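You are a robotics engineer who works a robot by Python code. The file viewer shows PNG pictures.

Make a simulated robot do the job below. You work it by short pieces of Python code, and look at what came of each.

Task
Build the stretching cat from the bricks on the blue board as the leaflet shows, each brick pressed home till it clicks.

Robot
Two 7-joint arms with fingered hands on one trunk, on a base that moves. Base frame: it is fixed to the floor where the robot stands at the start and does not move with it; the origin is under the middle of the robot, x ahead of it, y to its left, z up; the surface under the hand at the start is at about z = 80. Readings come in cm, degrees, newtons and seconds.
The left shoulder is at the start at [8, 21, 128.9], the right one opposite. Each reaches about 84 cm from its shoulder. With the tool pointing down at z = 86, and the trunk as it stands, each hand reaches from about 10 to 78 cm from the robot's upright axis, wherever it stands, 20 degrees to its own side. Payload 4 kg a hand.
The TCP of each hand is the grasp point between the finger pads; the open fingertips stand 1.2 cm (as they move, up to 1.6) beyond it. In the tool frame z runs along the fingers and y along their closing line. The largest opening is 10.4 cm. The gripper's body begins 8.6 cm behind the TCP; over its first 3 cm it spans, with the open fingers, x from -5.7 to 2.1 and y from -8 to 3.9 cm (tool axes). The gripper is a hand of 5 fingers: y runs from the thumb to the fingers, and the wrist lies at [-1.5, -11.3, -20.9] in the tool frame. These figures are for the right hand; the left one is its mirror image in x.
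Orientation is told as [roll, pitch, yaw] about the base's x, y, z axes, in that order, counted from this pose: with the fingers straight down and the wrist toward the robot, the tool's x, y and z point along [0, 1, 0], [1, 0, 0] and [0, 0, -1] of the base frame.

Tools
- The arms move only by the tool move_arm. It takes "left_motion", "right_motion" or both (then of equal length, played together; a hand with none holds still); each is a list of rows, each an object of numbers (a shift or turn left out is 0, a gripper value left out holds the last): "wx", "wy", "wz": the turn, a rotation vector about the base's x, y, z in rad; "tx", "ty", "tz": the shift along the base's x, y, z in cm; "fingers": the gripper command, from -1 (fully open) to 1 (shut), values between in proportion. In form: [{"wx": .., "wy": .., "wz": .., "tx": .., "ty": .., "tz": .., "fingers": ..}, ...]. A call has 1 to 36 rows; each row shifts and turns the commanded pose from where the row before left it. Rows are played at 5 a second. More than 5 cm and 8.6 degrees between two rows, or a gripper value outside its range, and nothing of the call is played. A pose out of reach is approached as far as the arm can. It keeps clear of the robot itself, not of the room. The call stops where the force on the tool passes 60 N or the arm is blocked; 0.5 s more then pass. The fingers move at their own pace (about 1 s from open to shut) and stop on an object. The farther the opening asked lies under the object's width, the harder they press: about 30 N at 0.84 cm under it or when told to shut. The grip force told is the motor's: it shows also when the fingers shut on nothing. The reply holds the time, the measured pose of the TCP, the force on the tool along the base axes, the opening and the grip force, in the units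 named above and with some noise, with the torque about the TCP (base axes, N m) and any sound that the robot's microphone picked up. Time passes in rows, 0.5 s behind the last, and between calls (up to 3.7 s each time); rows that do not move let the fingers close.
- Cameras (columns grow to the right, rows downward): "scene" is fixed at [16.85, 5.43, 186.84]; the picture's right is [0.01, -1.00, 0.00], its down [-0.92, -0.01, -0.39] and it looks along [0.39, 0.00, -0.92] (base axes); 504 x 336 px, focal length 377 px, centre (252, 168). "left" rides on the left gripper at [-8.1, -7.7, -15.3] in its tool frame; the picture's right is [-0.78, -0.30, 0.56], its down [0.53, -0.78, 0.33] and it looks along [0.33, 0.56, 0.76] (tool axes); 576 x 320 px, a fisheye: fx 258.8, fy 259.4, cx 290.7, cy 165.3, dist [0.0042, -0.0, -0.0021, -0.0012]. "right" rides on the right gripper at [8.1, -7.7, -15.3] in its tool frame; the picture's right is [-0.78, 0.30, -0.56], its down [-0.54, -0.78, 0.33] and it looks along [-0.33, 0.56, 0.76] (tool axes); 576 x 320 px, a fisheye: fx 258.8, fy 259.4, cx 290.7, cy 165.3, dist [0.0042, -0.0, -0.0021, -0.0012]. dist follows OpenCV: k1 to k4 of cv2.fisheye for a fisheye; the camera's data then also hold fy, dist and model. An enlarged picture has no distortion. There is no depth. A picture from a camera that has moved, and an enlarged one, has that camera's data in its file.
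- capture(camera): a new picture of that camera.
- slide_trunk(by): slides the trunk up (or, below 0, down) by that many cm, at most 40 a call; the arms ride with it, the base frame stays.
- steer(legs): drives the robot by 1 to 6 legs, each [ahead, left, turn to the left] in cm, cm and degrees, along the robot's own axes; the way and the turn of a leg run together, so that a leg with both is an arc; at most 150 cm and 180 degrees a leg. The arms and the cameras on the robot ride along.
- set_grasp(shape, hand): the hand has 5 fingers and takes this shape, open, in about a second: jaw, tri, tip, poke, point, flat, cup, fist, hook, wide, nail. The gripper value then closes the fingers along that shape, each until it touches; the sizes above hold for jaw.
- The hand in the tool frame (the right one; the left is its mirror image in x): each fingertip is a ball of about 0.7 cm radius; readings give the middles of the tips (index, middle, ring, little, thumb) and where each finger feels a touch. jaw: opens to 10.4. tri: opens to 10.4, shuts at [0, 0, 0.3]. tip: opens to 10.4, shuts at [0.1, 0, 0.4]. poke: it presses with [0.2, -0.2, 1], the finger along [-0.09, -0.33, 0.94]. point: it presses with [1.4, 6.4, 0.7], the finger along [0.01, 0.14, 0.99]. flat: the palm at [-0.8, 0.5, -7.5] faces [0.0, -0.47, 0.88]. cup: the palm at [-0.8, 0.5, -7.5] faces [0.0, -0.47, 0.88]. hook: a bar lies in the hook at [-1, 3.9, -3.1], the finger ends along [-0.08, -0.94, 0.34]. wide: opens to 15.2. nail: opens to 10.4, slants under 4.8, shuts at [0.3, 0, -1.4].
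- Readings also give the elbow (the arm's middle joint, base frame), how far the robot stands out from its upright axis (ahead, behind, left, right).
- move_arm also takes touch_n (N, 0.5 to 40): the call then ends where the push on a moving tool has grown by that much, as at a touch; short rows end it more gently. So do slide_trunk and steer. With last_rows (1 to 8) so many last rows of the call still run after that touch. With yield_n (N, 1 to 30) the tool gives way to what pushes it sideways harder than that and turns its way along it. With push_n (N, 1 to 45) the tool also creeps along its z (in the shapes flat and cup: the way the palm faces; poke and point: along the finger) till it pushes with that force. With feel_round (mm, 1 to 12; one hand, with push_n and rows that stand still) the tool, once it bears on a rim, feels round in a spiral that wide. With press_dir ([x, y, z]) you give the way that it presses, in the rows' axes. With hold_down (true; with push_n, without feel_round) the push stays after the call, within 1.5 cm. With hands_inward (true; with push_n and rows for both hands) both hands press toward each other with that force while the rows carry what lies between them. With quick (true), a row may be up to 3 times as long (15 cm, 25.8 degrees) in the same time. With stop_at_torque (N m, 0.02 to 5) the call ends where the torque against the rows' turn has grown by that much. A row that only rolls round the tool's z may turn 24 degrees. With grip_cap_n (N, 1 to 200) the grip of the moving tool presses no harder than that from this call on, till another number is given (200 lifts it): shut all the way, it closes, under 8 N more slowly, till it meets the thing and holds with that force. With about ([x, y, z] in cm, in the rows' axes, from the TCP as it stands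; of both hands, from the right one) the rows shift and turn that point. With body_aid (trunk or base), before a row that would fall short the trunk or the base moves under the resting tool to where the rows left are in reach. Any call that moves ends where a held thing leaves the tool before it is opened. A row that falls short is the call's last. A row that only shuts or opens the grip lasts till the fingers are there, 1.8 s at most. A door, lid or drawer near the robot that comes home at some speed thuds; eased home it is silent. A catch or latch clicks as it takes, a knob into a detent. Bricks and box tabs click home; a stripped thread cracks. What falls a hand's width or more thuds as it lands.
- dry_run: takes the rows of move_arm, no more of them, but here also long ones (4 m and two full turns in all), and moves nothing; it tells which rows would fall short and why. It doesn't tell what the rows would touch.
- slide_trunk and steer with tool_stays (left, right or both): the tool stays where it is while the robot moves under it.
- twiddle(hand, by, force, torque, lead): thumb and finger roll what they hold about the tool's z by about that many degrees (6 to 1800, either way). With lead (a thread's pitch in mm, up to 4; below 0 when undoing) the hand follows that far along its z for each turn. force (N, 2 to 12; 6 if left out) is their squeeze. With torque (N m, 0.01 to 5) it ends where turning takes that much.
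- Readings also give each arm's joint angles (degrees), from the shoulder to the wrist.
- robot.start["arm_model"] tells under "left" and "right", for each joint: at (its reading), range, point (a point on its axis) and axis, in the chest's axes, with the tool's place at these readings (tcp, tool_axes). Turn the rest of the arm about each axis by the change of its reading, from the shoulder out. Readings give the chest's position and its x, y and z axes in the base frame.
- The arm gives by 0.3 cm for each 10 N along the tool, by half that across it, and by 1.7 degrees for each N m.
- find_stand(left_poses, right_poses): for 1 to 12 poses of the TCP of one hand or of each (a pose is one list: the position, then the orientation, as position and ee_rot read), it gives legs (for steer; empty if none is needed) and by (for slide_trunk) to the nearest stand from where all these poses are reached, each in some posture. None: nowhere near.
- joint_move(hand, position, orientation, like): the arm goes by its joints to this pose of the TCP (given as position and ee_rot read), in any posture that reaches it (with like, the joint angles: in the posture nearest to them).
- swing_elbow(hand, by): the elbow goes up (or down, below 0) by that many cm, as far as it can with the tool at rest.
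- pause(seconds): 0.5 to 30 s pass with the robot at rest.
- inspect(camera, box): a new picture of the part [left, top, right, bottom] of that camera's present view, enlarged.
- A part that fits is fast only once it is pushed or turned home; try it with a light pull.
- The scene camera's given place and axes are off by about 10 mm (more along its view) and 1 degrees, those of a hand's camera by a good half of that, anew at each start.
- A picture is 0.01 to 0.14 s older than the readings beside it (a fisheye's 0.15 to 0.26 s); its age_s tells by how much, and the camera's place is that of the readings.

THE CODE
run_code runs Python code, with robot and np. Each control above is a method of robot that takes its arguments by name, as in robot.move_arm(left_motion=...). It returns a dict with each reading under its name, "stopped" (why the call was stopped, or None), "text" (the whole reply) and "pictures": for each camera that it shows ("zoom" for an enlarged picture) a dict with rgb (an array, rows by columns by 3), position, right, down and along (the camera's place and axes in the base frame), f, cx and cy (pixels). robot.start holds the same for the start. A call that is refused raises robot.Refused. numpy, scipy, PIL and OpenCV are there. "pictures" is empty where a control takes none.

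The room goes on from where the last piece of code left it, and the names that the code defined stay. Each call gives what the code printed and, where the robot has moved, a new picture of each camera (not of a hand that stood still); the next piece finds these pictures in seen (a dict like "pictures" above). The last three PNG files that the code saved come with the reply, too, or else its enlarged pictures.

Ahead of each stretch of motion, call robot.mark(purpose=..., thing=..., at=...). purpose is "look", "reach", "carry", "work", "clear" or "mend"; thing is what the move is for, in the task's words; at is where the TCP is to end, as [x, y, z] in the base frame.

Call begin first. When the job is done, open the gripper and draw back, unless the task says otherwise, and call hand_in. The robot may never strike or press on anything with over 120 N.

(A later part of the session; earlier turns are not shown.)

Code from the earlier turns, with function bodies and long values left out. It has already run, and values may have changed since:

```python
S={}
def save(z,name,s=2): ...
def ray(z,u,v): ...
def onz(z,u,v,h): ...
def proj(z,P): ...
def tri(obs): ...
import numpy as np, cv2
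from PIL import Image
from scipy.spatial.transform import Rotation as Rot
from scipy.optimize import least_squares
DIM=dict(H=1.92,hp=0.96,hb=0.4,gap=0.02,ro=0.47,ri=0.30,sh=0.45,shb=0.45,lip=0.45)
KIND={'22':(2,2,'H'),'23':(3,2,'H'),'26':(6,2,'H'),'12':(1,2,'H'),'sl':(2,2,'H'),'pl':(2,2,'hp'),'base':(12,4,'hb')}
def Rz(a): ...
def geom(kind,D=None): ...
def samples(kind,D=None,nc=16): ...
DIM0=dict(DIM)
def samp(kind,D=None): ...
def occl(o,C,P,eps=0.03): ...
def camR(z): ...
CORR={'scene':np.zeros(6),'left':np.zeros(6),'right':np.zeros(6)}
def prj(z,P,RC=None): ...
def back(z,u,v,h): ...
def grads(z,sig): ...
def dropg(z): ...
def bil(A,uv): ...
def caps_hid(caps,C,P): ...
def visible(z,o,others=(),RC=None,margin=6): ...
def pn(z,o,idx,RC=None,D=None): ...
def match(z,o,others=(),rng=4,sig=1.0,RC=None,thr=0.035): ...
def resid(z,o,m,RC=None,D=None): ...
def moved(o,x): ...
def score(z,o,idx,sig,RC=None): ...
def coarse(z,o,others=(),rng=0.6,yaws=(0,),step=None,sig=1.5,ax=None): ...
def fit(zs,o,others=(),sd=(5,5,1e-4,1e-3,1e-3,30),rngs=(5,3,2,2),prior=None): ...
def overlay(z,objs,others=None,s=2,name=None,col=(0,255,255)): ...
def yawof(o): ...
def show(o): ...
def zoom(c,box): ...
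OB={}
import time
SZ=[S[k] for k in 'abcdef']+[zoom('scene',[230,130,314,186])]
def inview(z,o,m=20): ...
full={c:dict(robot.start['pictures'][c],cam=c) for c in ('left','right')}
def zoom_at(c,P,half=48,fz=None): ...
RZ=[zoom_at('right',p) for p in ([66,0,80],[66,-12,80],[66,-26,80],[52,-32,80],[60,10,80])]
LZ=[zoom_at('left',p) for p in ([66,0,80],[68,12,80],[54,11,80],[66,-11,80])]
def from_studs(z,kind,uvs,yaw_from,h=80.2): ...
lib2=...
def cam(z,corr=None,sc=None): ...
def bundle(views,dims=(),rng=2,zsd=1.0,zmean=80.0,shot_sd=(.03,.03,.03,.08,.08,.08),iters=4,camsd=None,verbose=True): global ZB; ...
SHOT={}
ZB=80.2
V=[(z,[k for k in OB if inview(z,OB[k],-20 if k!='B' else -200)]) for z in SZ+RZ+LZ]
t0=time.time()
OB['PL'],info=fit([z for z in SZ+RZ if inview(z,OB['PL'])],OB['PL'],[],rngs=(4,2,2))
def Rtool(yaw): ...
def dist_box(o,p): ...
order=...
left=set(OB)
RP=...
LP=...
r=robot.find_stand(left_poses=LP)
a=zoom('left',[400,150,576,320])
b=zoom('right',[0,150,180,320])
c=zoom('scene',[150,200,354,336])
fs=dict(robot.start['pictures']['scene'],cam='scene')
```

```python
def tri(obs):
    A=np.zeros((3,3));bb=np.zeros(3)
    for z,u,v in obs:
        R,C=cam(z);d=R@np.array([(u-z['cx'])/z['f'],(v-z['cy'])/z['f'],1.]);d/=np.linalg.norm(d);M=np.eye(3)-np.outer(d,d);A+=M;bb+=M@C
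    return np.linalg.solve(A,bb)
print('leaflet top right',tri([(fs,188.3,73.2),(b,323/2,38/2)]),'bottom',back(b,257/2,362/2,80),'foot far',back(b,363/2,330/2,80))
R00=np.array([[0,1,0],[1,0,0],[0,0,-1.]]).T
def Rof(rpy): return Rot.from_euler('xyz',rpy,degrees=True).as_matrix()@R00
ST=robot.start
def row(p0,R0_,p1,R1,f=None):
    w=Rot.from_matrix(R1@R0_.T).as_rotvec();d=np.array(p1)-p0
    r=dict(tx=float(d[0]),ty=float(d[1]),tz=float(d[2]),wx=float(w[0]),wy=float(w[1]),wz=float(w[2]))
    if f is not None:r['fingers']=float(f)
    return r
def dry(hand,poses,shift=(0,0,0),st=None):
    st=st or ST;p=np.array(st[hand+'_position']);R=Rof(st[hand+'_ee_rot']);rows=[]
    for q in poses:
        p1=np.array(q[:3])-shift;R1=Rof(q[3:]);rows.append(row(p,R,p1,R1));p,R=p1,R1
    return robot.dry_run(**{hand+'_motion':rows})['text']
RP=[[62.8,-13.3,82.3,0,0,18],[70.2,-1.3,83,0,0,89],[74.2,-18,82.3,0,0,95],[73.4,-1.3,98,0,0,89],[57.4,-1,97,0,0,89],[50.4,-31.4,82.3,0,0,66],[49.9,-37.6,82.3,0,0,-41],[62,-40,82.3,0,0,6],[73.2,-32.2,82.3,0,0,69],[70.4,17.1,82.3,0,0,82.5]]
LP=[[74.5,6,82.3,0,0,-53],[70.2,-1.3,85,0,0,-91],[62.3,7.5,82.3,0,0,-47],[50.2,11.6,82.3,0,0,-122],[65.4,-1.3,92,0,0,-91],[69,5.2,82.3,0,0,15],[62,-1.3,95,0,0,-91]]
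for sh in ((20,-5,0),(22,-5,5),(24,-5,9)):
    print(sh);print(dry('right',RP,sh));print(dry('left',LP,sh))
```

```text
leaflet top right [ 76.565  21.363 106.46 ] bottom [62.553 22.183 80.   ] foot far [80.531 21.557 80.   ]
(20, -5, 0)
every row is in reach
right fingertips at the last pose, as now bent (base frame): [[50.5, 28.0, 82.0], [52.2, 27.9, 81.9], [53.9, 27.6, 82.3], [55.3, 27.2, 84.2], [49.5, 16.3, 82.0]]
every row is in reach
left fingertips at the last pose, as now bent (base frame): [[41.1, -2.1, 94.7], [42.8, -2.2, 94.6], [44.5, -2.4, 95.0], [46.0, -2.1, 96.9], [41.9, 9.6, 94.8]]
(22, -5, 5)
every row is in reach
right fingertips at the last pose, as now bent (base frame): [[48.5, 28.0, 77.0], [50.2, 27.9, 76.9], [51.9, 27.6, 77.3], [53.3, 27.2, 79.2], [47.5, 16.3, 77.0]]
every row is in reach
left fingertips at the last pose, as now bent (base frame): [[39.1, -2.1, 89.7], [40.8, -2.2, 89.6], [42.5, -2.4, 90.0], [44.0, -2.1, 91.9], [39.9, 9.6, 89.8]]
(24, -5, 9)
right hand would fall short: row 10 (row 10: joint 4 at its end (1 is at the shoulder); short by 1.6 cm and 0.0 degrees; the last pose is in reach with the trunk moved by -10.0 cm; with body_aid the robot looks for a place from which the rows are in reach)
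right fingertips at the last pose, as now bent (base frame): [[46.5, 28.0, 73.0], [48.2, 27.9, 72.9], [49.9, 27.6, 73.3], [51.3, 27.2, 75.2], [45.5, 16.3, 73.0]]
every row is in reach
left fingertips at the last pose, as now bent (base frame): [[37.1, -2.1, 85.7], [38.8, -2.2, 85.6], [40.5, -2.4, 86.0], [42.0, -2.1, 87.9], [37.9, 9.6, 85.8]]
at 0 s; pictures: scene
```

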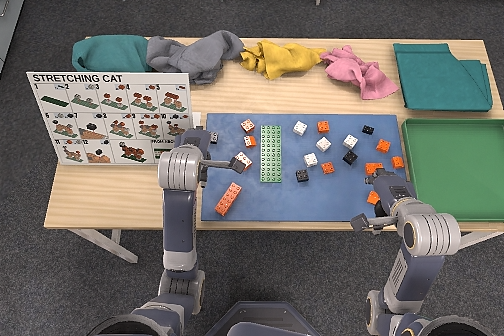

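```python
LOG=[]
def upd(r):
    global ST
    ST=dict(ST);ST.update({k:v for k,v in r.items() if k not in('pictures',)});LOG.append({k:v for k,v in r.items() if k!='pictures'});return r
robot.mark(purpose='reach',thing='the bricks on the blue board',at=[60.8,-26.9,107.1])
r=upd(robot.steer(legs=[[20,-5,0]]));print(r['text'])
r=upd(robot.set_grasp(shape='tri',hand='right'));print(r['text'])
```

```text
t: 2.4
left_position: [72.54, 11.45, 104.46]
left_ee_rot: [0.0, 0.1, 0.1]
left_contact_force: [-0.6, 0.1, 0.1]
left_wrist_torque: [-0.01, 0.02, -0.01]
left_gripper_width: 10.38
left_grip_force: 0.1
left_shape: jaw
left_fingertips: [[-0.64, 5.82, 0.27], [1.13, 5.99, 0.37], [2.81, 6.03, -0.03], [4.27, 5.72, -1.95], [-0.06, -5.9, 0.24]]
left_joint angles: [-3.9, 31.3, -1.5, 105.2, -2.5, -99.6, 4.2]
left_elbow: [41.93, 15.22, 102.32]
right_position: [60.77, -26.92, 107.04]
right_ee_rot: [-0.2, 0.1, 0.0]
right_contact_force: [0.5, 1.3, -1.4]
right_wrist_torque: [0.01, 0.02, 0.0]
right_gripper_width: 10.36
right_grip_force: 0.2
right_shape: jaw
right_fingertips: [[0.64, 5.81, 0.28], [-1.14, 5.96, 0.38], [-2.82, 5.99, 0.01], [-4.28, 5.74, -1.92], [-0.09, -5.88, 0.22]]
right_joint angles: [20.5, 23.0, -15.7, 130.8, 9.2, -115.5, 2.8]
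right_elbow: [37.11, -30.09, 100.47]
trunk travel left (down, up): [-66.4, 17.6]
robot x, y, heading: [19.98, -4.94, 0.0]
stands out: [60.1, 27.0, 27.8, 30.1]
chest position: [20.27, -5.1, 129.02]
chest axes: [[1.0, -0.0002, -0.0021], [0.0002, 1.0, 0.0003], [0.0021, -0.0003, 1.0]]
t: 3.3
left_position: [72.56, 11.47, 104.43]
left_ee_rot: [0.0, 0.1, 0.1]
left_contact_force: [0.4, 0.7, 0.8]
left_wrist_torque: [0.0, 0.01, -0.03]
left_gripper_width: 10.38
left_grip_force: 0.0
left_shape: jaw
left_fingertips: [[-0.64, 5.82, 0.27], [1.13, 5.99, 0.37], [2.81, 6.03, -0.03], [4.27, 5.72, -1.95], [-0.06, -5.9, 0.24]]
left_joint angles: [-3.9, 31.3, -1.5, 105.1, -2.5, -99.6, 4.2]
left_elbow: [41.93, 15.22, 102.32]
right_position: [60.8, -26.91, 107.02]
right_ee_rot: [-0.2, 0.1, 0.0]
right_contact_force: [-0.1, 0.0, 1.1]
right_wrist_torque: [0.03, 0.04, 0.01]
right_gripper_width: 10.22
right_grip_force: 0.1
right_shape: tri
right_fingertips: [[0.78, 5.75, 0.25], [-0.95, 5.95, 0.3], [-2.38, -0.7, -5.27], [-3.71, -0.97, -5.69], [-0.01, -6.01, 0.2]]
right_joint angles: [20.5, 23.0, -15.7, 130.7, 9.2, -115.4, 2.8]
right_elbow: [37.11, -30.09, 100.47]
trunk travel left (down, up): [-66.4, 17.6]
robot x, y, heading: [19.96, -4.93, 0.0]
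stands out: [60.2, 27.0, 27.9, 30.1]
chest position: [20.27, -5.07, 129.02]
chest axes: [[1.0, -0.0002, -0.0022], [0.0002, 1.0, 0.0002], [0.0022, -0.0002, 1.0]]
at 3 s; pictures: scene, right, left
```

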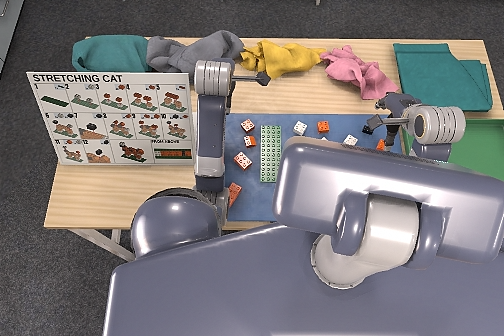

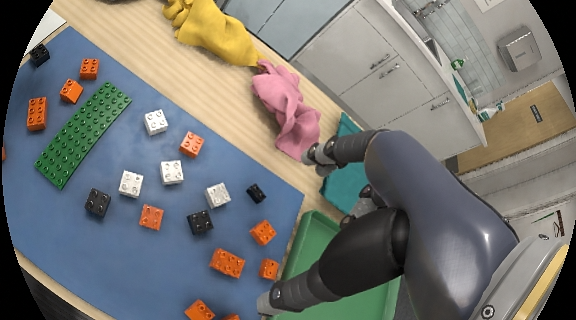

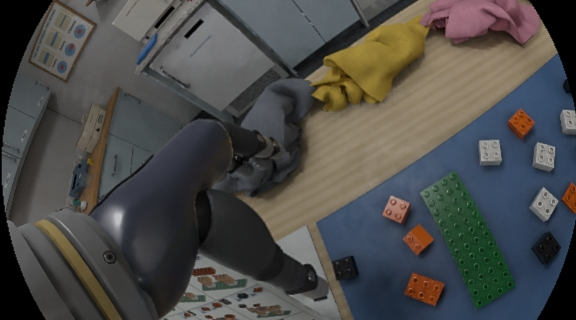

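```python
z=zoom('scene',[130,128,205,178]);save(z,'c.png',3)
def fullcap(c):
    z=dict(robot.capture(camera=c)['pictures'][c]);z['cam']=c;full[c]=z;return z
GONE=set()
def shotviews(c,pts,name,half=48):
    fullcap(c);out=[]
    for p in pts:
        z=zoom_at(c,p,half);z['shot']=name
        ks=[k for k in OB if k not in GONE and inview(z,OB[k],-20 if k!='B' else -300)]
        out.append((z,ks))
    return out
V1=shotviews('right',([66,-1,81],[66,-14,81],[66,-26,81],[61,-35,81]),'r1')+shotviews('left',([70,0,81],[68,9,81],[61,0,81],[68,-13,81]),'l1')
Image.fromarray(np.vstack([np.hstack([overlay(z,[OB[k] for k in ks],s=1) for z,ks in V1[:3]]),np.hstack([overlay(z,[OB[k] for k in ks],s=1) for z,ks in V1[4:7]])])).save('a.png')
```

```text
at 3 s; pictures: c.png, a.png
```

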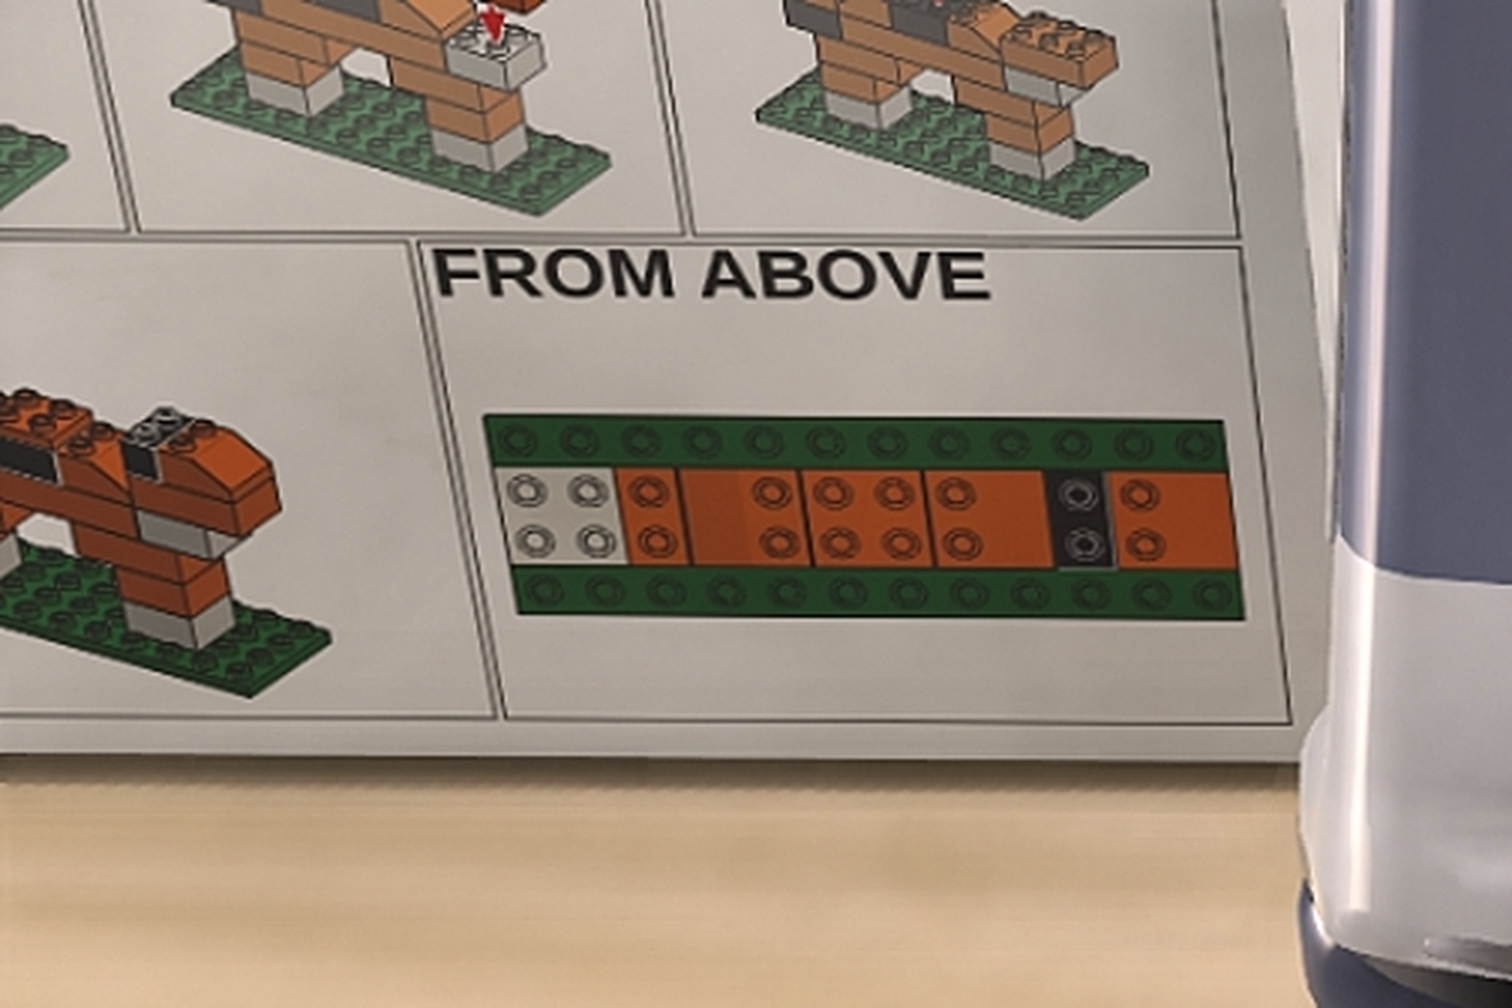

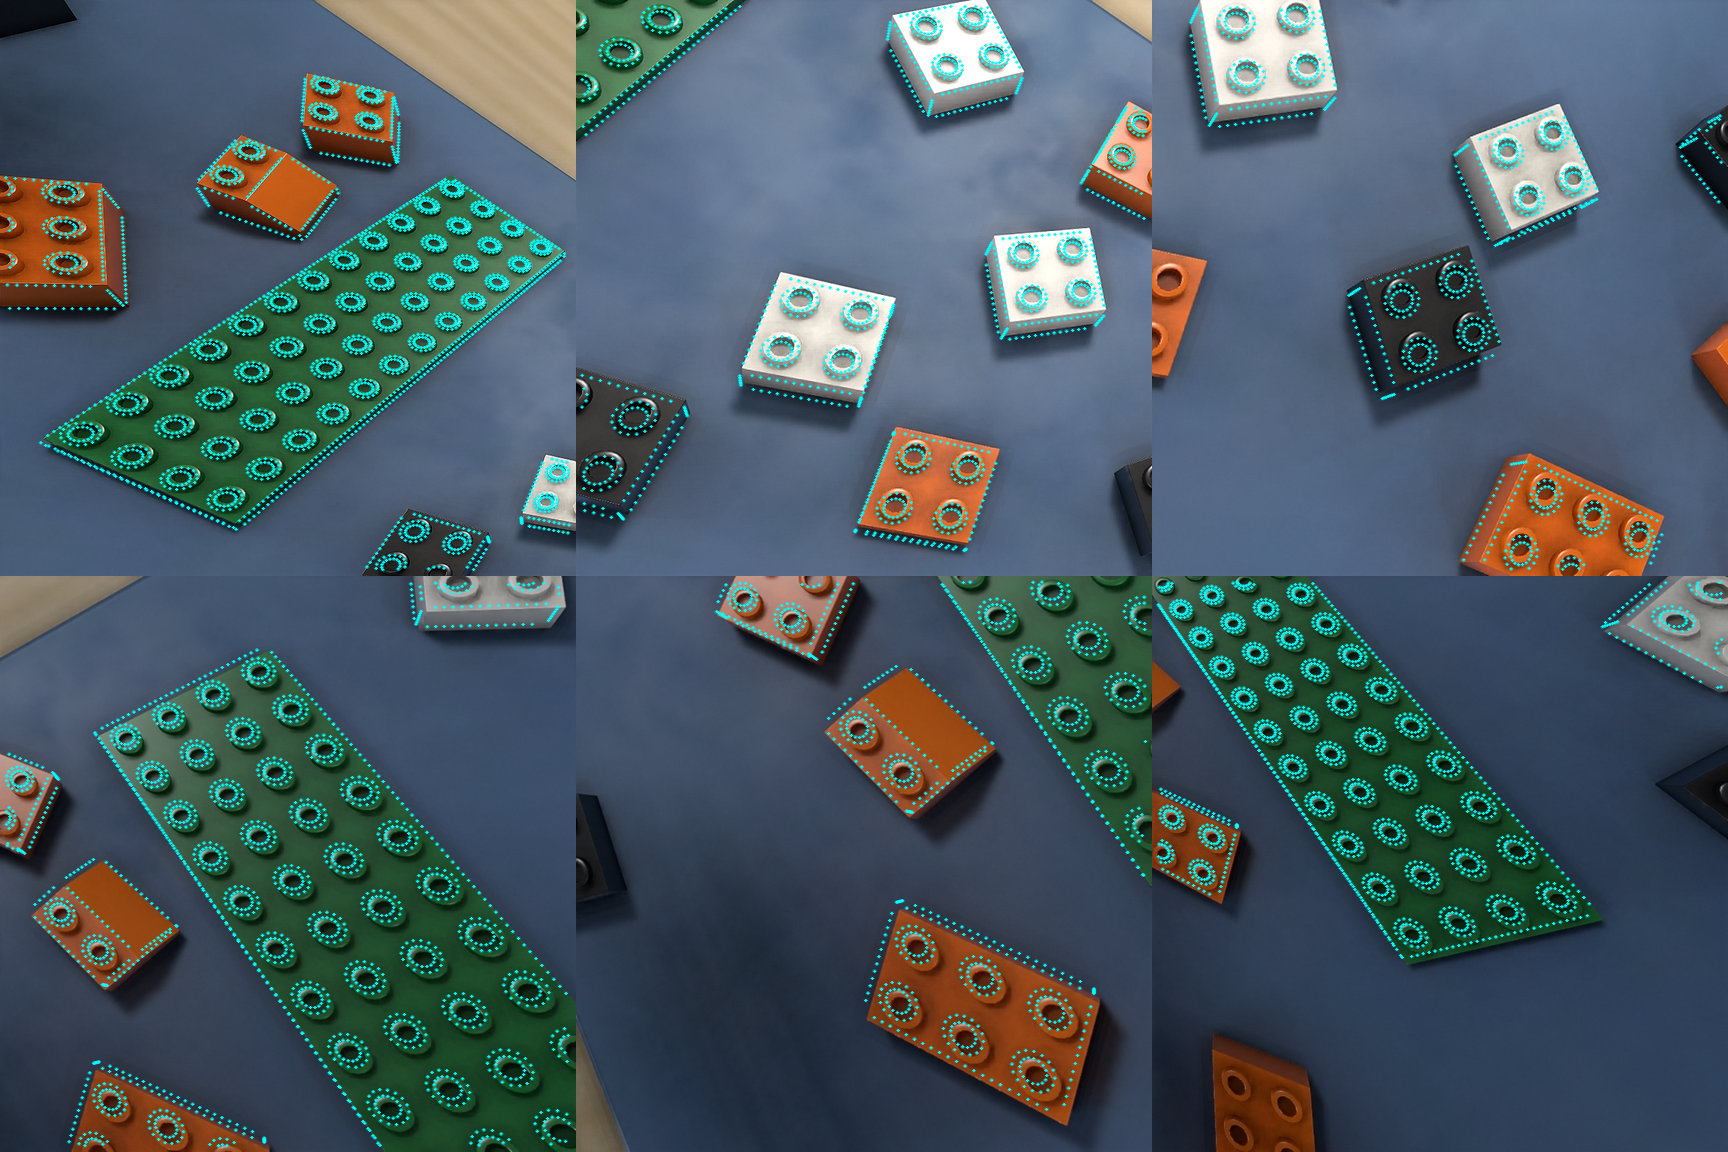

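```python
lib3=r'''
def register(views,name,crng=0.8,sd=(1,1,1,1,1,1),objs=None,verbose=True,rngs=(4,2.5,2)):
    """place of the camera for one shot, from objects whose places are known"""
    objs=objs or OB;SHOT[name]=np.zeros(6);sd=np.array(sd,float);obs=[]
    if crng:
        for z,ks in views:
            for k in ks:
                o=objs[k]
                if k!='B' and not inview(z,o,40):continue
                q,sc=coarse(z,o,[objs[j] for j in z.get('present',ks)],rng=min(crng,.7) if k=='B' else crng,sig=2.0)
                if sc>0.25:
                    idx=visible(z,o,[]);c=samp(o['kind'])[0][idx].mean(0)
                    obs.append((z,o['t']+o['R']@c,prj(z,q['t']+q['R']@c)[0]))
        if obs:
            f=lambda x: np.r_[np.concatenate([prj(z,P,cam(z,sc=x))[0]-uv for z,P,uv in obs])/1.5,x/sd]
            SHOT[name]=least_squares(f,np.zeros(6),loss='soft_l1').x
    for rg in rngs:
        M=[(z,k,match(z,objs[k],[objs[j] for j in z.get('present',ks)],rg)) for z,ks in views for k in ks]
        M=[(z,k,m) for z,k,m in M if m and len(m['idx'])>0.3*m['nvis'] and len(m['idx'])>15]
        if not M: print('register: nothing');return
        c=max(.5,rg/4)
        def f(x):
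            r=np.concatenate([resid(z,objs[k],m,cam(z,sc=x)) for z,k,m in M]);return np.r_[np.sign(r)*c*np.sqrt(np.log1p((r/c)**2))/1.5,x/sd]
        SHOT[name]=least_squares(f,SHOT[name],method='lm',x_scale=[.1]*6).x
    r=np.concatenate([resid(z,objs[k],m)/m['w'] for z,k,m in M])
    if verbose:print('register',name,SHOT[name],'mad',np.median(np.abs(r)).round(2),'n',len(r),'inl',round((np.abs(r)<1).sum()/sum(m['nvis'] for z,k,m in M),2))
'''
open('lib3.py','w').write(lib3);exec(lib3)
t0=time.time()
register(V1[:4],'r1');register(V1[4:],'l1')
VALL=V+V1
bundle(VALL,rng=2,iters=3,zsd=.7)
print(time.time()-t0)
for k in ('B','W4','W1'):print(k,show(OB[k]))
for z,_ in VALL:dropg(z)
```

```text
register r1 [ 0.018  0.072 -0.238 -0.108  0.113  0.021] mad 0.24 n 5590 inl 0.91
register l1 [-0.049 -0.148  0.12   0.042  0.02   0.063] mad 0.28 n 6190 inl 0.92
mad 0.239 blocks 126 ZB 80.801 +- 0.285
scene [ 0.124  0.628 -0.973 -0.034  0.534  0.413] [0.285 0.279 0.304 0.045 0.054 0.086]
left [ 0.4   -0.162 -0.61   0.032  0.104  0.386] [0.269 0.27  0.305 0.079 0.072 0.091]
right [-0.558 -0.461  0.54  -0.124  0.39  -0.938] [0.269 0.27  0.305 0.079 0.067 0.09 ]
shot l0 [ 0.013  0.031 -0.026 -0.074  0.055  0.01 ]
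shot l1 [-0.011 -0.032  0.024  0.075 -0.052  0.002]
shot r0 [-0.033 -0.015  0.1    0.07   0.001 -0.027]
shot r1 [ 0.03   0.012 -0.098 -0.074  0.012 -0.002]
8.431411743164062
B base t=[65.365 -1.197 80.801] rpy=[ 0.    0.   -1.03]
W4 22 t=[ 62.762 -13.27   80.801] rpy=[ 0.    0.   18.02]
W1 22 t=[ 73.776 -10.589  80.801] rpy=[  0.     0.   -32.85]
at 3 s; pictures: none, as the robot has not moved
```

```python
lib4=r'''
def pose(h): return np.array(ST[h+'_position'],float),Rof(ST[h+'_ee_rot'])
def fcmd(w): return float(np.clip(1-2*w/10.4,-1,1))
FING={'left':-1.,'right':-1.}
def path(h,p1,R1,via=(),w=None,vmax=4.0,amax=7.5,rot=(0.,1.),fs=(0.,.8),n=None,start=None,ease=True):
    """rows along a rounded path through the via points, easing in and out"""
    p0,R0_=start or pose(h);pts=np.array([p0,*via,p1],float)
    for _ in range(4):
        if len(pts)<3:break
        q=[pts[0]]
        for i in range(1,len(pts)-1):
            for j in (i-1,i+1):
                d=pts[j]-pts[i];L=np.linalg.norm(d);q.append(pts[i]+d*min(.25 if _ else .45,2.5/max(L,1e-6)))
        pts=np.array(q+[pts[-1]])
    s=np.r_[0,np.cumsum(np.linalg.norm(np.diff(pts,axis=0),axis=1))];L=max(s[-1],1e-6)
    rv=Rot.from_matrix(R1@R0_.T).as_rotvec();ang=np.degrees(np.linalg.norm(rv))
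    def e(t):
        t=np.clip(t,0,1)
        if not ease:return t
        a=.25;v=1/(1-a);return np.where(t<a,v*t*t/2/a,np.where(t>1-a,1-v*(1-t)**2/2/a,v*(t-a/2)))
    k=4/3 if ease else 1
    n=n or int(max(2,np.ceil(L*k/vmax),np.ceil(ang*k/amax/(rot[1]-rot[0]))))
    t=np.arange(n+1)/n;u=e(t)*L;P=np.c_[[np.interp(u,s,pts[:,i]) for i in range(3)]].T;a=e((t-rot[0])/(rot[1]-rot[0]))
    rows=[];f0=FING[h]
    for i in range(n):
        d=P[i+1]-P[i];r=rv*(a[i+1]-a[i]);x=dict(tx=d[0],ty=d[1],tz=d[2],wx=r[0],wy=r[1],wz=r[2])
        if w is not None:x['fingers']=fcmd(w) if t[i+1]>fs[0] else f0
        rows.append({k:float(v) for k,v in x.items()})
    return rows
def mv(h,rows,full_text=False,**kw):
    r=upd(robot.move_arm(**{h+'_motion':rows},**kw))
    for x in rows:
        if 'fingers' in x:FING[h]=x['fingers']
    if full_text:print(r['text'])
    else:
        print(' ',h,'t',r['t'],'p',r[h+'_position'],'rot',r[h+'_ee_rot'],'F',r[h+'_contact_force'],'T',r[h+'_wrist_torque'],'w',r[h+'_gripper_width'],'g',r[h+'_grip_force'],'stop',r['stopped'])
        for l in r['text'].split('\n'):
            key=l.split(':')[0]
            if key not in robot.start: print('    |',l)
    return r
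def hyaw(h): 
    R=pose(h)[1];return float(np.degrees(np.arctan2(R[1,1],R[0,1])))
'''
open('lib4.py','w').write(lib4);exec(lib4)
o=OB['W1'];y=yawof(o)+90;tgt=np.r_[o['t'][:2],ZB+6.5]
robot.mark(purpose='reach',thing='white 2x2 brick',at=[*map(float,o['t'][:2]),82.5])
rows=path('right',tgt,Rtool(y),via=[tgt+[0,0,4]],w=5.0);print(len(rows),tgt,y)
r=mv('right',rows,full_text=True)
V2=shotviews('right',(OB['W1']['t'],[68,-1,81],[62,-10,81],[72,4,81]),'r2',half=55)
Image.fromarray(np.vstack([np.hstack([overlay(z,[OB[k] for k in ks],s=1) for z,ks in V2[i:i+2]]) for i in (0,2)])).save('a.png')
```

```text
11 [ 73.776 -10.589  87.301] 57.14732294133348
t: 6.1
left_position: [72.55, 11.5, 104.42]
left_ee_rot: [0.0, 0.1, 0.1]
left_contact_force: [-0.3, -0.6, -0.6]
left_wrist_torque: [0.03, -0.01, -0.01]
left_gripper_width: 10.38
left_grip_force: 0.1
left_shape: jaw
left_fingertips: [[-0.64, 5.82, 0.27], [1.13, 5.99, 0.37], [2.81, 6.03, -0.03], [4.27, 5.72, -1.95], [-0.06, -5.9, 0.24]]
left_joint angles: [-3.9, 31.3, -1.5, 105.3, -2.5, -99.6, 4.2]
left_elbow: [41.93, 15.22, 102.32]
right_position: [73.72, -10.58, 87.33]
right_ee_rot: [0.2, 0.1, 56.9]
right_contact_force: [1.0, 1.0, 0.6]
right_wrist_torque: [-0.03, 0.02, -0.01]
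right_gripper_width: 4.96
right_grip_force: 0.1
right_shape: tri
right_fingertips: [[0.87, 3.17, 0.41], [-0.82, 3.19, 0.33], [-2.46, -0.66, -5.5], [-3.59, -0.79, -6.06], [0.0, -3.28, 0.3]]
right_joint angles: [9.1, 28.4, -24.9, 73.3, 36.8, -71.7, -44.0]
right_elbow: [40.6, -28.86, 101.46]
right joints allow a turn about the tool's z of: [170.0, -80.0]
trunk travel left (down, up): [-66.4, 17.6]
robot x, y, heading: [19.96, -4.93, 0.0]
stands out: [60.2, 27.0, 27.9, 29.8]
chest position: [20.31, -4.99, 128.91]
chest axes: [[1.0, -0.0002, -0.0026], [0.0002, 1.0, 0.0], [0.0026, 0.0, 1.0]]
at 6 s; pictures: scene, right, a.png
```

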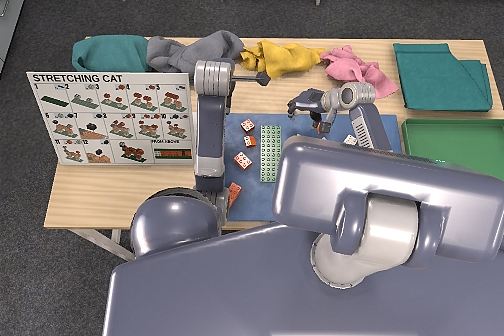

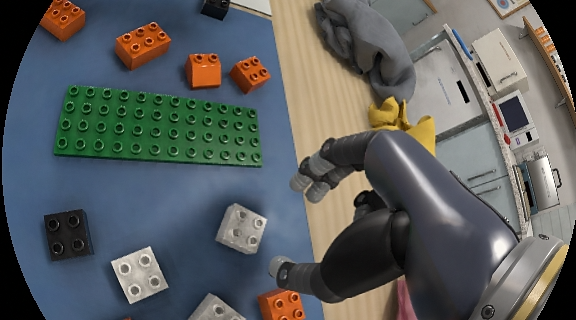

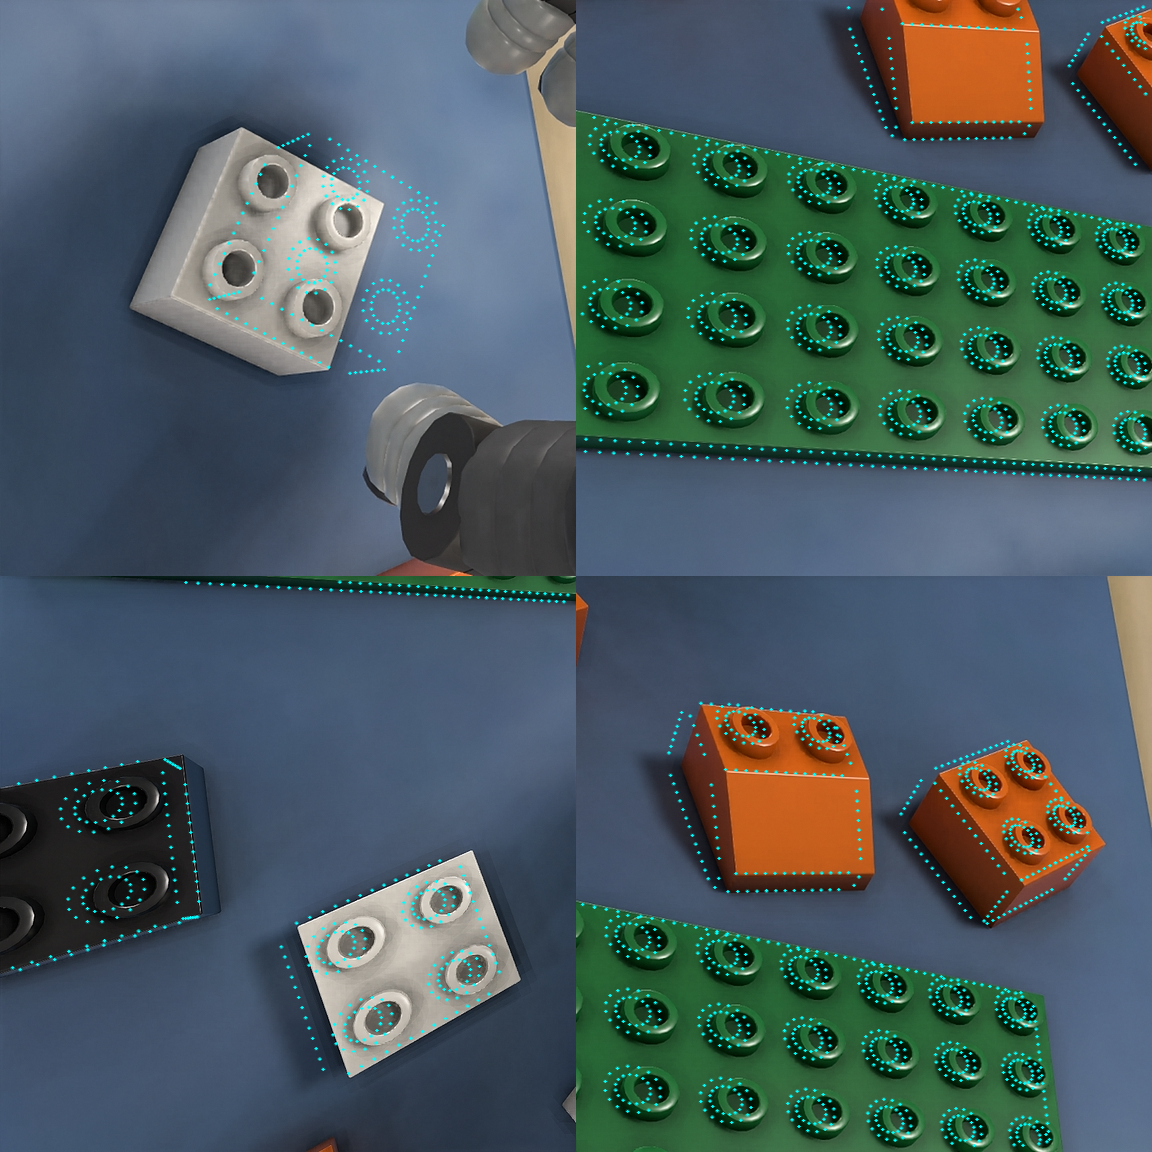

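```python
for z,_ in V2: print({k:v for k,v in z.items() if k in('position','along','f','cx','cy','age_s')})
print({k:v for k,v in full['right'].items() if k in('position','along','f','cx','cy','age_s')})
z=zoom_at('right',OB['W1']['t'],55);print({k:v for k,v in z.items() if k in('position','along','f','cx','cy','age_s')})
fullcap('left');zl=zoom_at('left',OB['W1']['t'],40)
Image.fromarray(np.hstack([overlay(z,[OB['W1']],s=1),overlay(zl,[OB['W1'],OB['O2']],s=1)])).save('a.png')
overlay(full['right'],list(OB.values()),s=3,name='b.png');
```

```text
{'position': array([ 62.8 , -12.59, 102.6 ]), 'along': array([ 0.58 ,  0.285, -0.763]), 'f': 1190.0, 'cx': 470.6, 'cy': -49.6, 'age_s': 0.194}
{'position': array([ 62.8 , -12.59, 102.61]), 'along': array([ 0.58 ,  0.284, -0.763]), 'f': 1056.6, 'cx': 770.6, 'cy': 469.7, 'age_s': 0.191}
{'position': array([ 62.8, -12.6, 102.6]), 'along': array([ 0.58 ,  0.284, -0.763]), 'f': 676.6, 'cx': 895.9, 'cy': 30.0, 'age_s': 0.187}
{'position': array([ 62.8, -12.6, 102.6]), 'along': array([ 0.58 ,  0.284, -0.763]), 'f': 1110.7, 'cx': 616.5, 'cy': 663.2, 'age_s': 0.187}
{'position': array([ 62.8 , -12.59, 102.6 ]), 'along': array([ 0.58 ,  0.285, -0.763]), 'f': 258.8, 'cx': 290.7, 'cy': 165.3, 'age_s': 0.184}
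{'position': array([ 62.8, -12.6, 102.6]), 'along': array([ 0.58 ,  0.284, -0.763]), 'f': 1190.0, 'cx': 470.6, 'cy': -49.6, 'age_s': 0.187}
at 6 s; pictures: a.png, b.png
```

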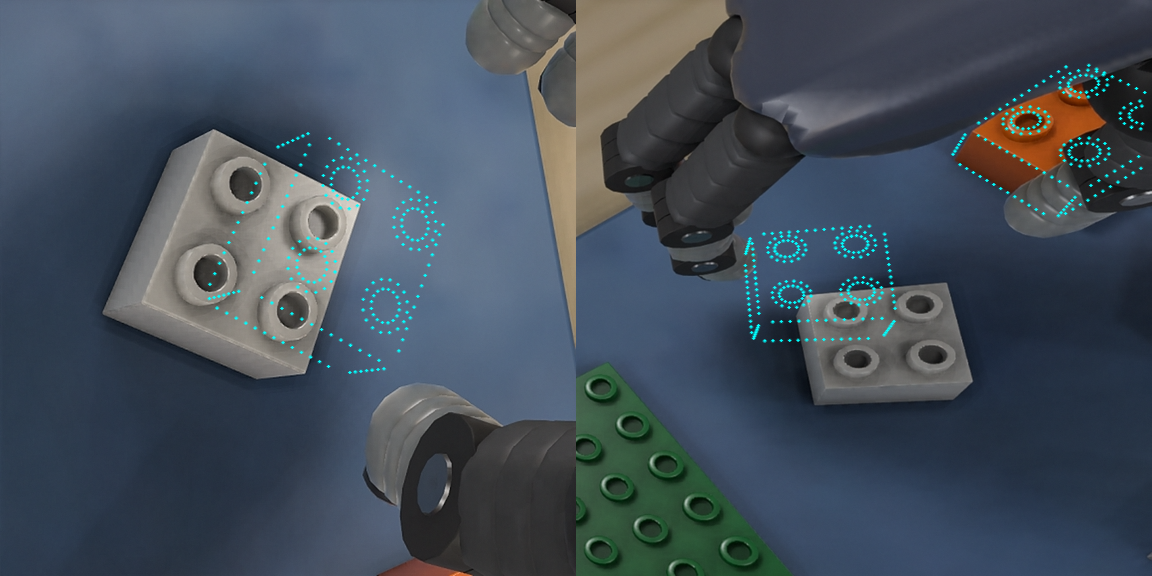

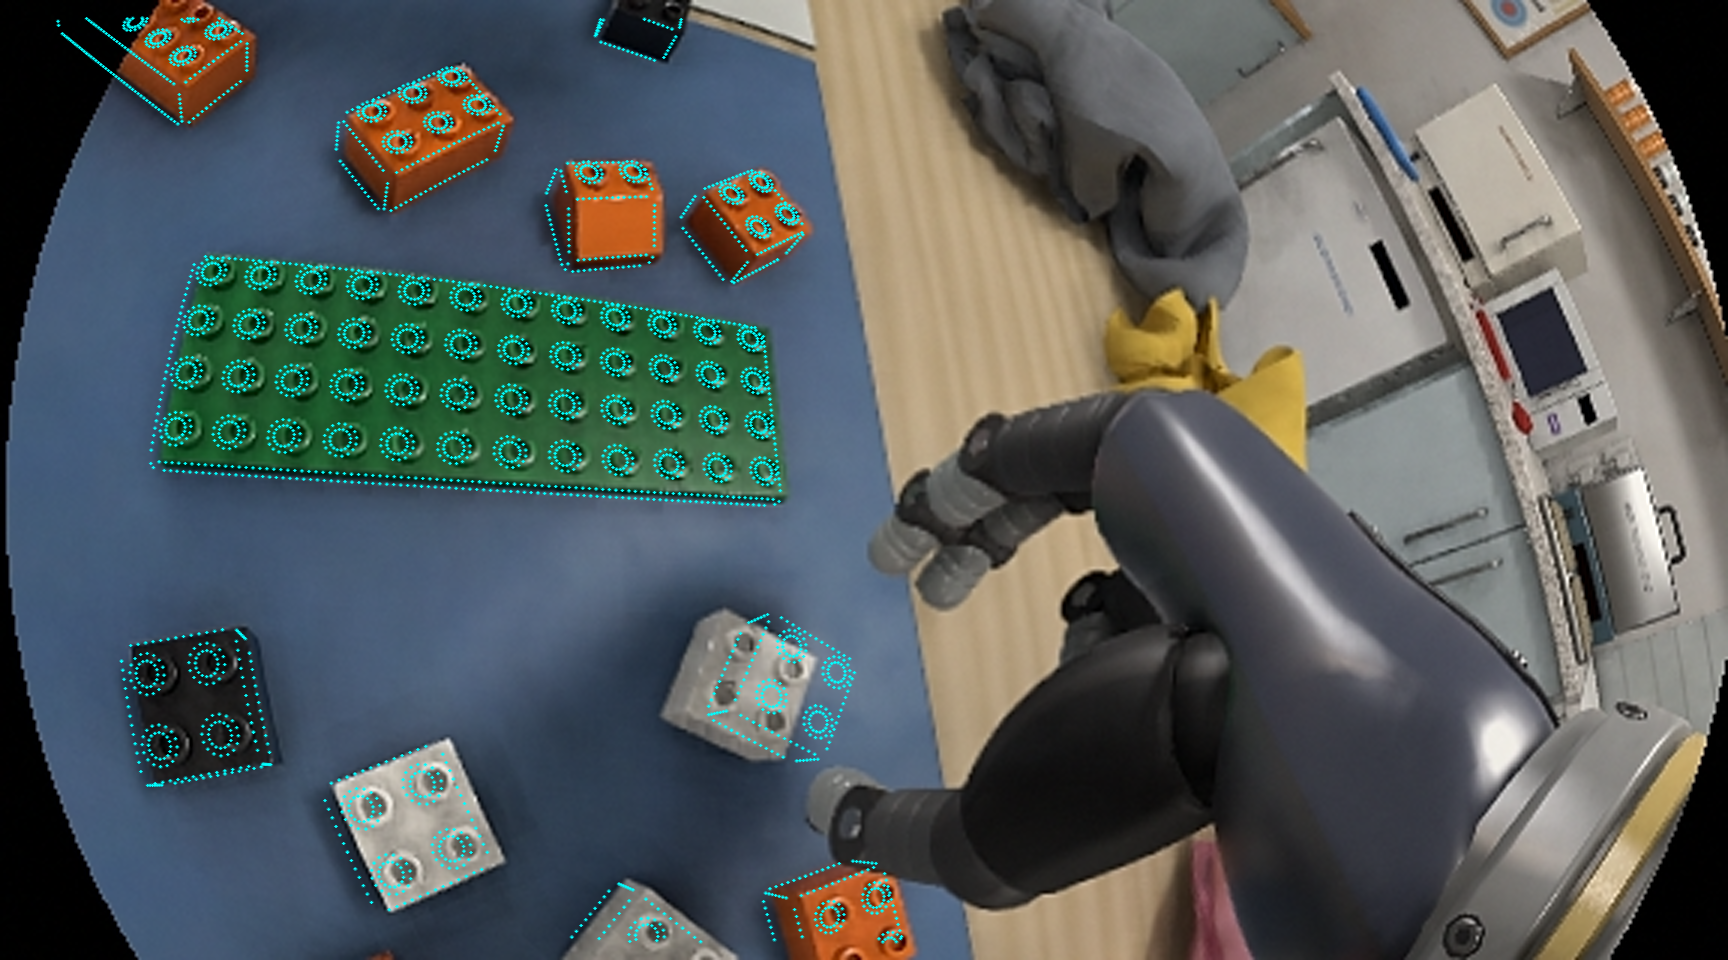

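```python
V2b=[(z,[k for k in ks if k!='W1']) for z,ks in V2[1:]]
register(V2b,'r2')
VALL=V+V1+V2b
bundle(VALL,rng=2,iters=3,zsd=.7)
for z,_ in VALL:dropg(z)
W1old=OB['W1']
for i in range(3):
    z=zoom_at('right',W1old['t']+[-1,0,1],55);z['shot']='r2'
    o,sc=coarse(z,W1old,[],rng=3.5,yaws=(-8,-4,0,4,8),sig=2.5) if i==0 else coarse(z,o,[],rng=.8,sig=2)
    o,info=fit([z],o,[]);print(show(o),sc,info)
zl=zoom_at('left',o['t'],40);zl['shot']='l1'
print(show(W1old),show(OB['B']))
Image.fromarray(np.hstack([overlay(z,[o],s=1),overlay(zl,[o,OB['O2']],s=1)])).save('a.png')
```

```text
register r2 [-0.334  0.085 -0.168  0.095  0.164  0.07 ] mad 0.35 n 2447 inl 0.89
mad 0.242 blocks 135 ZB 80.789 +- 0.28
scene [-0.161  0.533 -0.92  -0.024  0.516  0.411] [0.104 0.143 0.26  0.044 0.054 0.086]
left [ 0.121 -0.084 -0.427  0.03   0.097  0.383] [0.162 0.105 0.216 0.079 0.072 0.091]
right [-0.795 -0.706  0.523 -0.093  0.422 -0.912] [0.16  0.105 0.216 0.072 0.059 0.085]
shot l0 [ 0.014  0.032 -0.026 -0.074  0.055  0.01 ]
shot l1 [-0.013 -0.032  0.024  0.075 -0.051  0.003]
shot r0 [-0.022 -0.024  0.09   0.056 -0.027 -0.05 ]
shot r1 [ 0.04   0.008 -0.113 -0.081 -0.012 -0.019]
shot r2 [-0.023  0.013  0.024  0.022  0.053  0.04 ]
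22 t=[ 71.687 -10.151  80.789] rpy=[  0.    -0.   -29.48] 0.3728534103710371 {'inl': 0.47, 'n': 130, 'mad': 0.41}
22 t=[ 71.7   -10.158  80.789] rpy=[  0.    -0.   -29.35] 0.6816102696706435 {'inl': 0.87, 'n': 208, 'mad': 0.22}
22 t=[ 71.7   -10.158  80.789] rpy=[  0.    -0.   -29.35] 0.6788404146152972 {'inl': 0.87, 'n': 206, 'mad': 0.22}
22 t=[ 73.905 -10.265  80.789] rpy=[  0.     0.   -32.85] base t=[65.491 -0.872 80.789] rpy=[ 0.    0.   -1.03]
at 6 s; pictures: a.png
```

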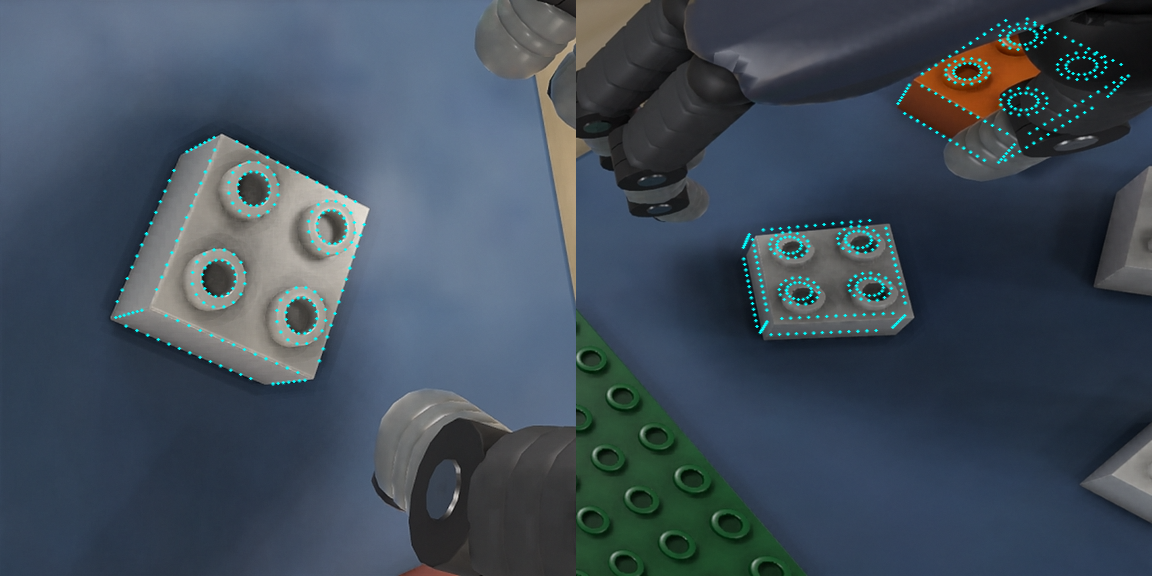

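```python
for i in range(2):
    z=zoom_at('right',o['t']+[0,0,1],50);z['shot']='r2'
    o,sc=coarse(z,o,[],rng=.8,sig=2);o,info=fit([z],o,[]);print('R',show(o),sc,info)
    zl=zoom_at('left',o['t'],40);zl['shot']='l1'
    q,sc=coarse(zl,o,[],rng=.8,sig=2);q,info=fit([zl],q,[]);print('L',show(q),sc,info)
def tips(h):
    p,R=pose(h);return p+np.array(ST[h+'_fingertips'])@R.T
def drawtips(z,h,im,s):
    R,C=cam(z)
    for P in tips(h)[[0,1,4]]:
        d=P-C;L=np.linalg.norm(d);d/=L;e1=np.cross(d,[0,0,1]);e1/=np.linalg.norm(e1);e2=np.cross(d,e1)
        for a in np.arange(0,6.28,.2):
            p=prj(z,P+0.7*(np.cos(a)*e1+np.sin(a)*e2))[0]*s;cv2.circle(im,(int(p[0]),int(p[1])),1,(255,0,0),-1)
    return im
zt=zoom_at('right',pose('right')[0],75);zt['shot']='r2'
zl=zoom_at('left',pose('right')[0],45);zl['shot']='l1'
Image.fromarray(drawtips(zt,'right',overlay(zt,[o],s=2),2)).save('a.png')
Image.fromarray(drawtips(zl,'right',overlay(zl,[o],s=2),2)).save('b.png')
```

```text
R 22 t=[ 71.695 -10.153  80.789] rpy=[  0.     0.   -29.34] 0.675113318396284 {'inl': 0.86, 'n': 209, 'mad': 0.23}
L 22 t=[ 71.491 -10.155  80.789] rpy=[  0.  -0. -29.] 0.6358417534978492 {'inl': 0.83, 'n': 206, 'mad': 0.3}
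R 22 t=[ 71.696 -10.153  80.789] rpy=[  0.     0.   -29.33] 0.6583031502808825 {'inl': 0.86, 'n': 208, 'mad': 0.23}
L 22 t=[ 71.491 -10.155  80.789] rpy=[  0.     0.   -29.01] 0.6379619694579076 {'inl': 0.83, 'n': 205, 'mad': 0.29}
at 6 s; pictures: a.png, b.png
```

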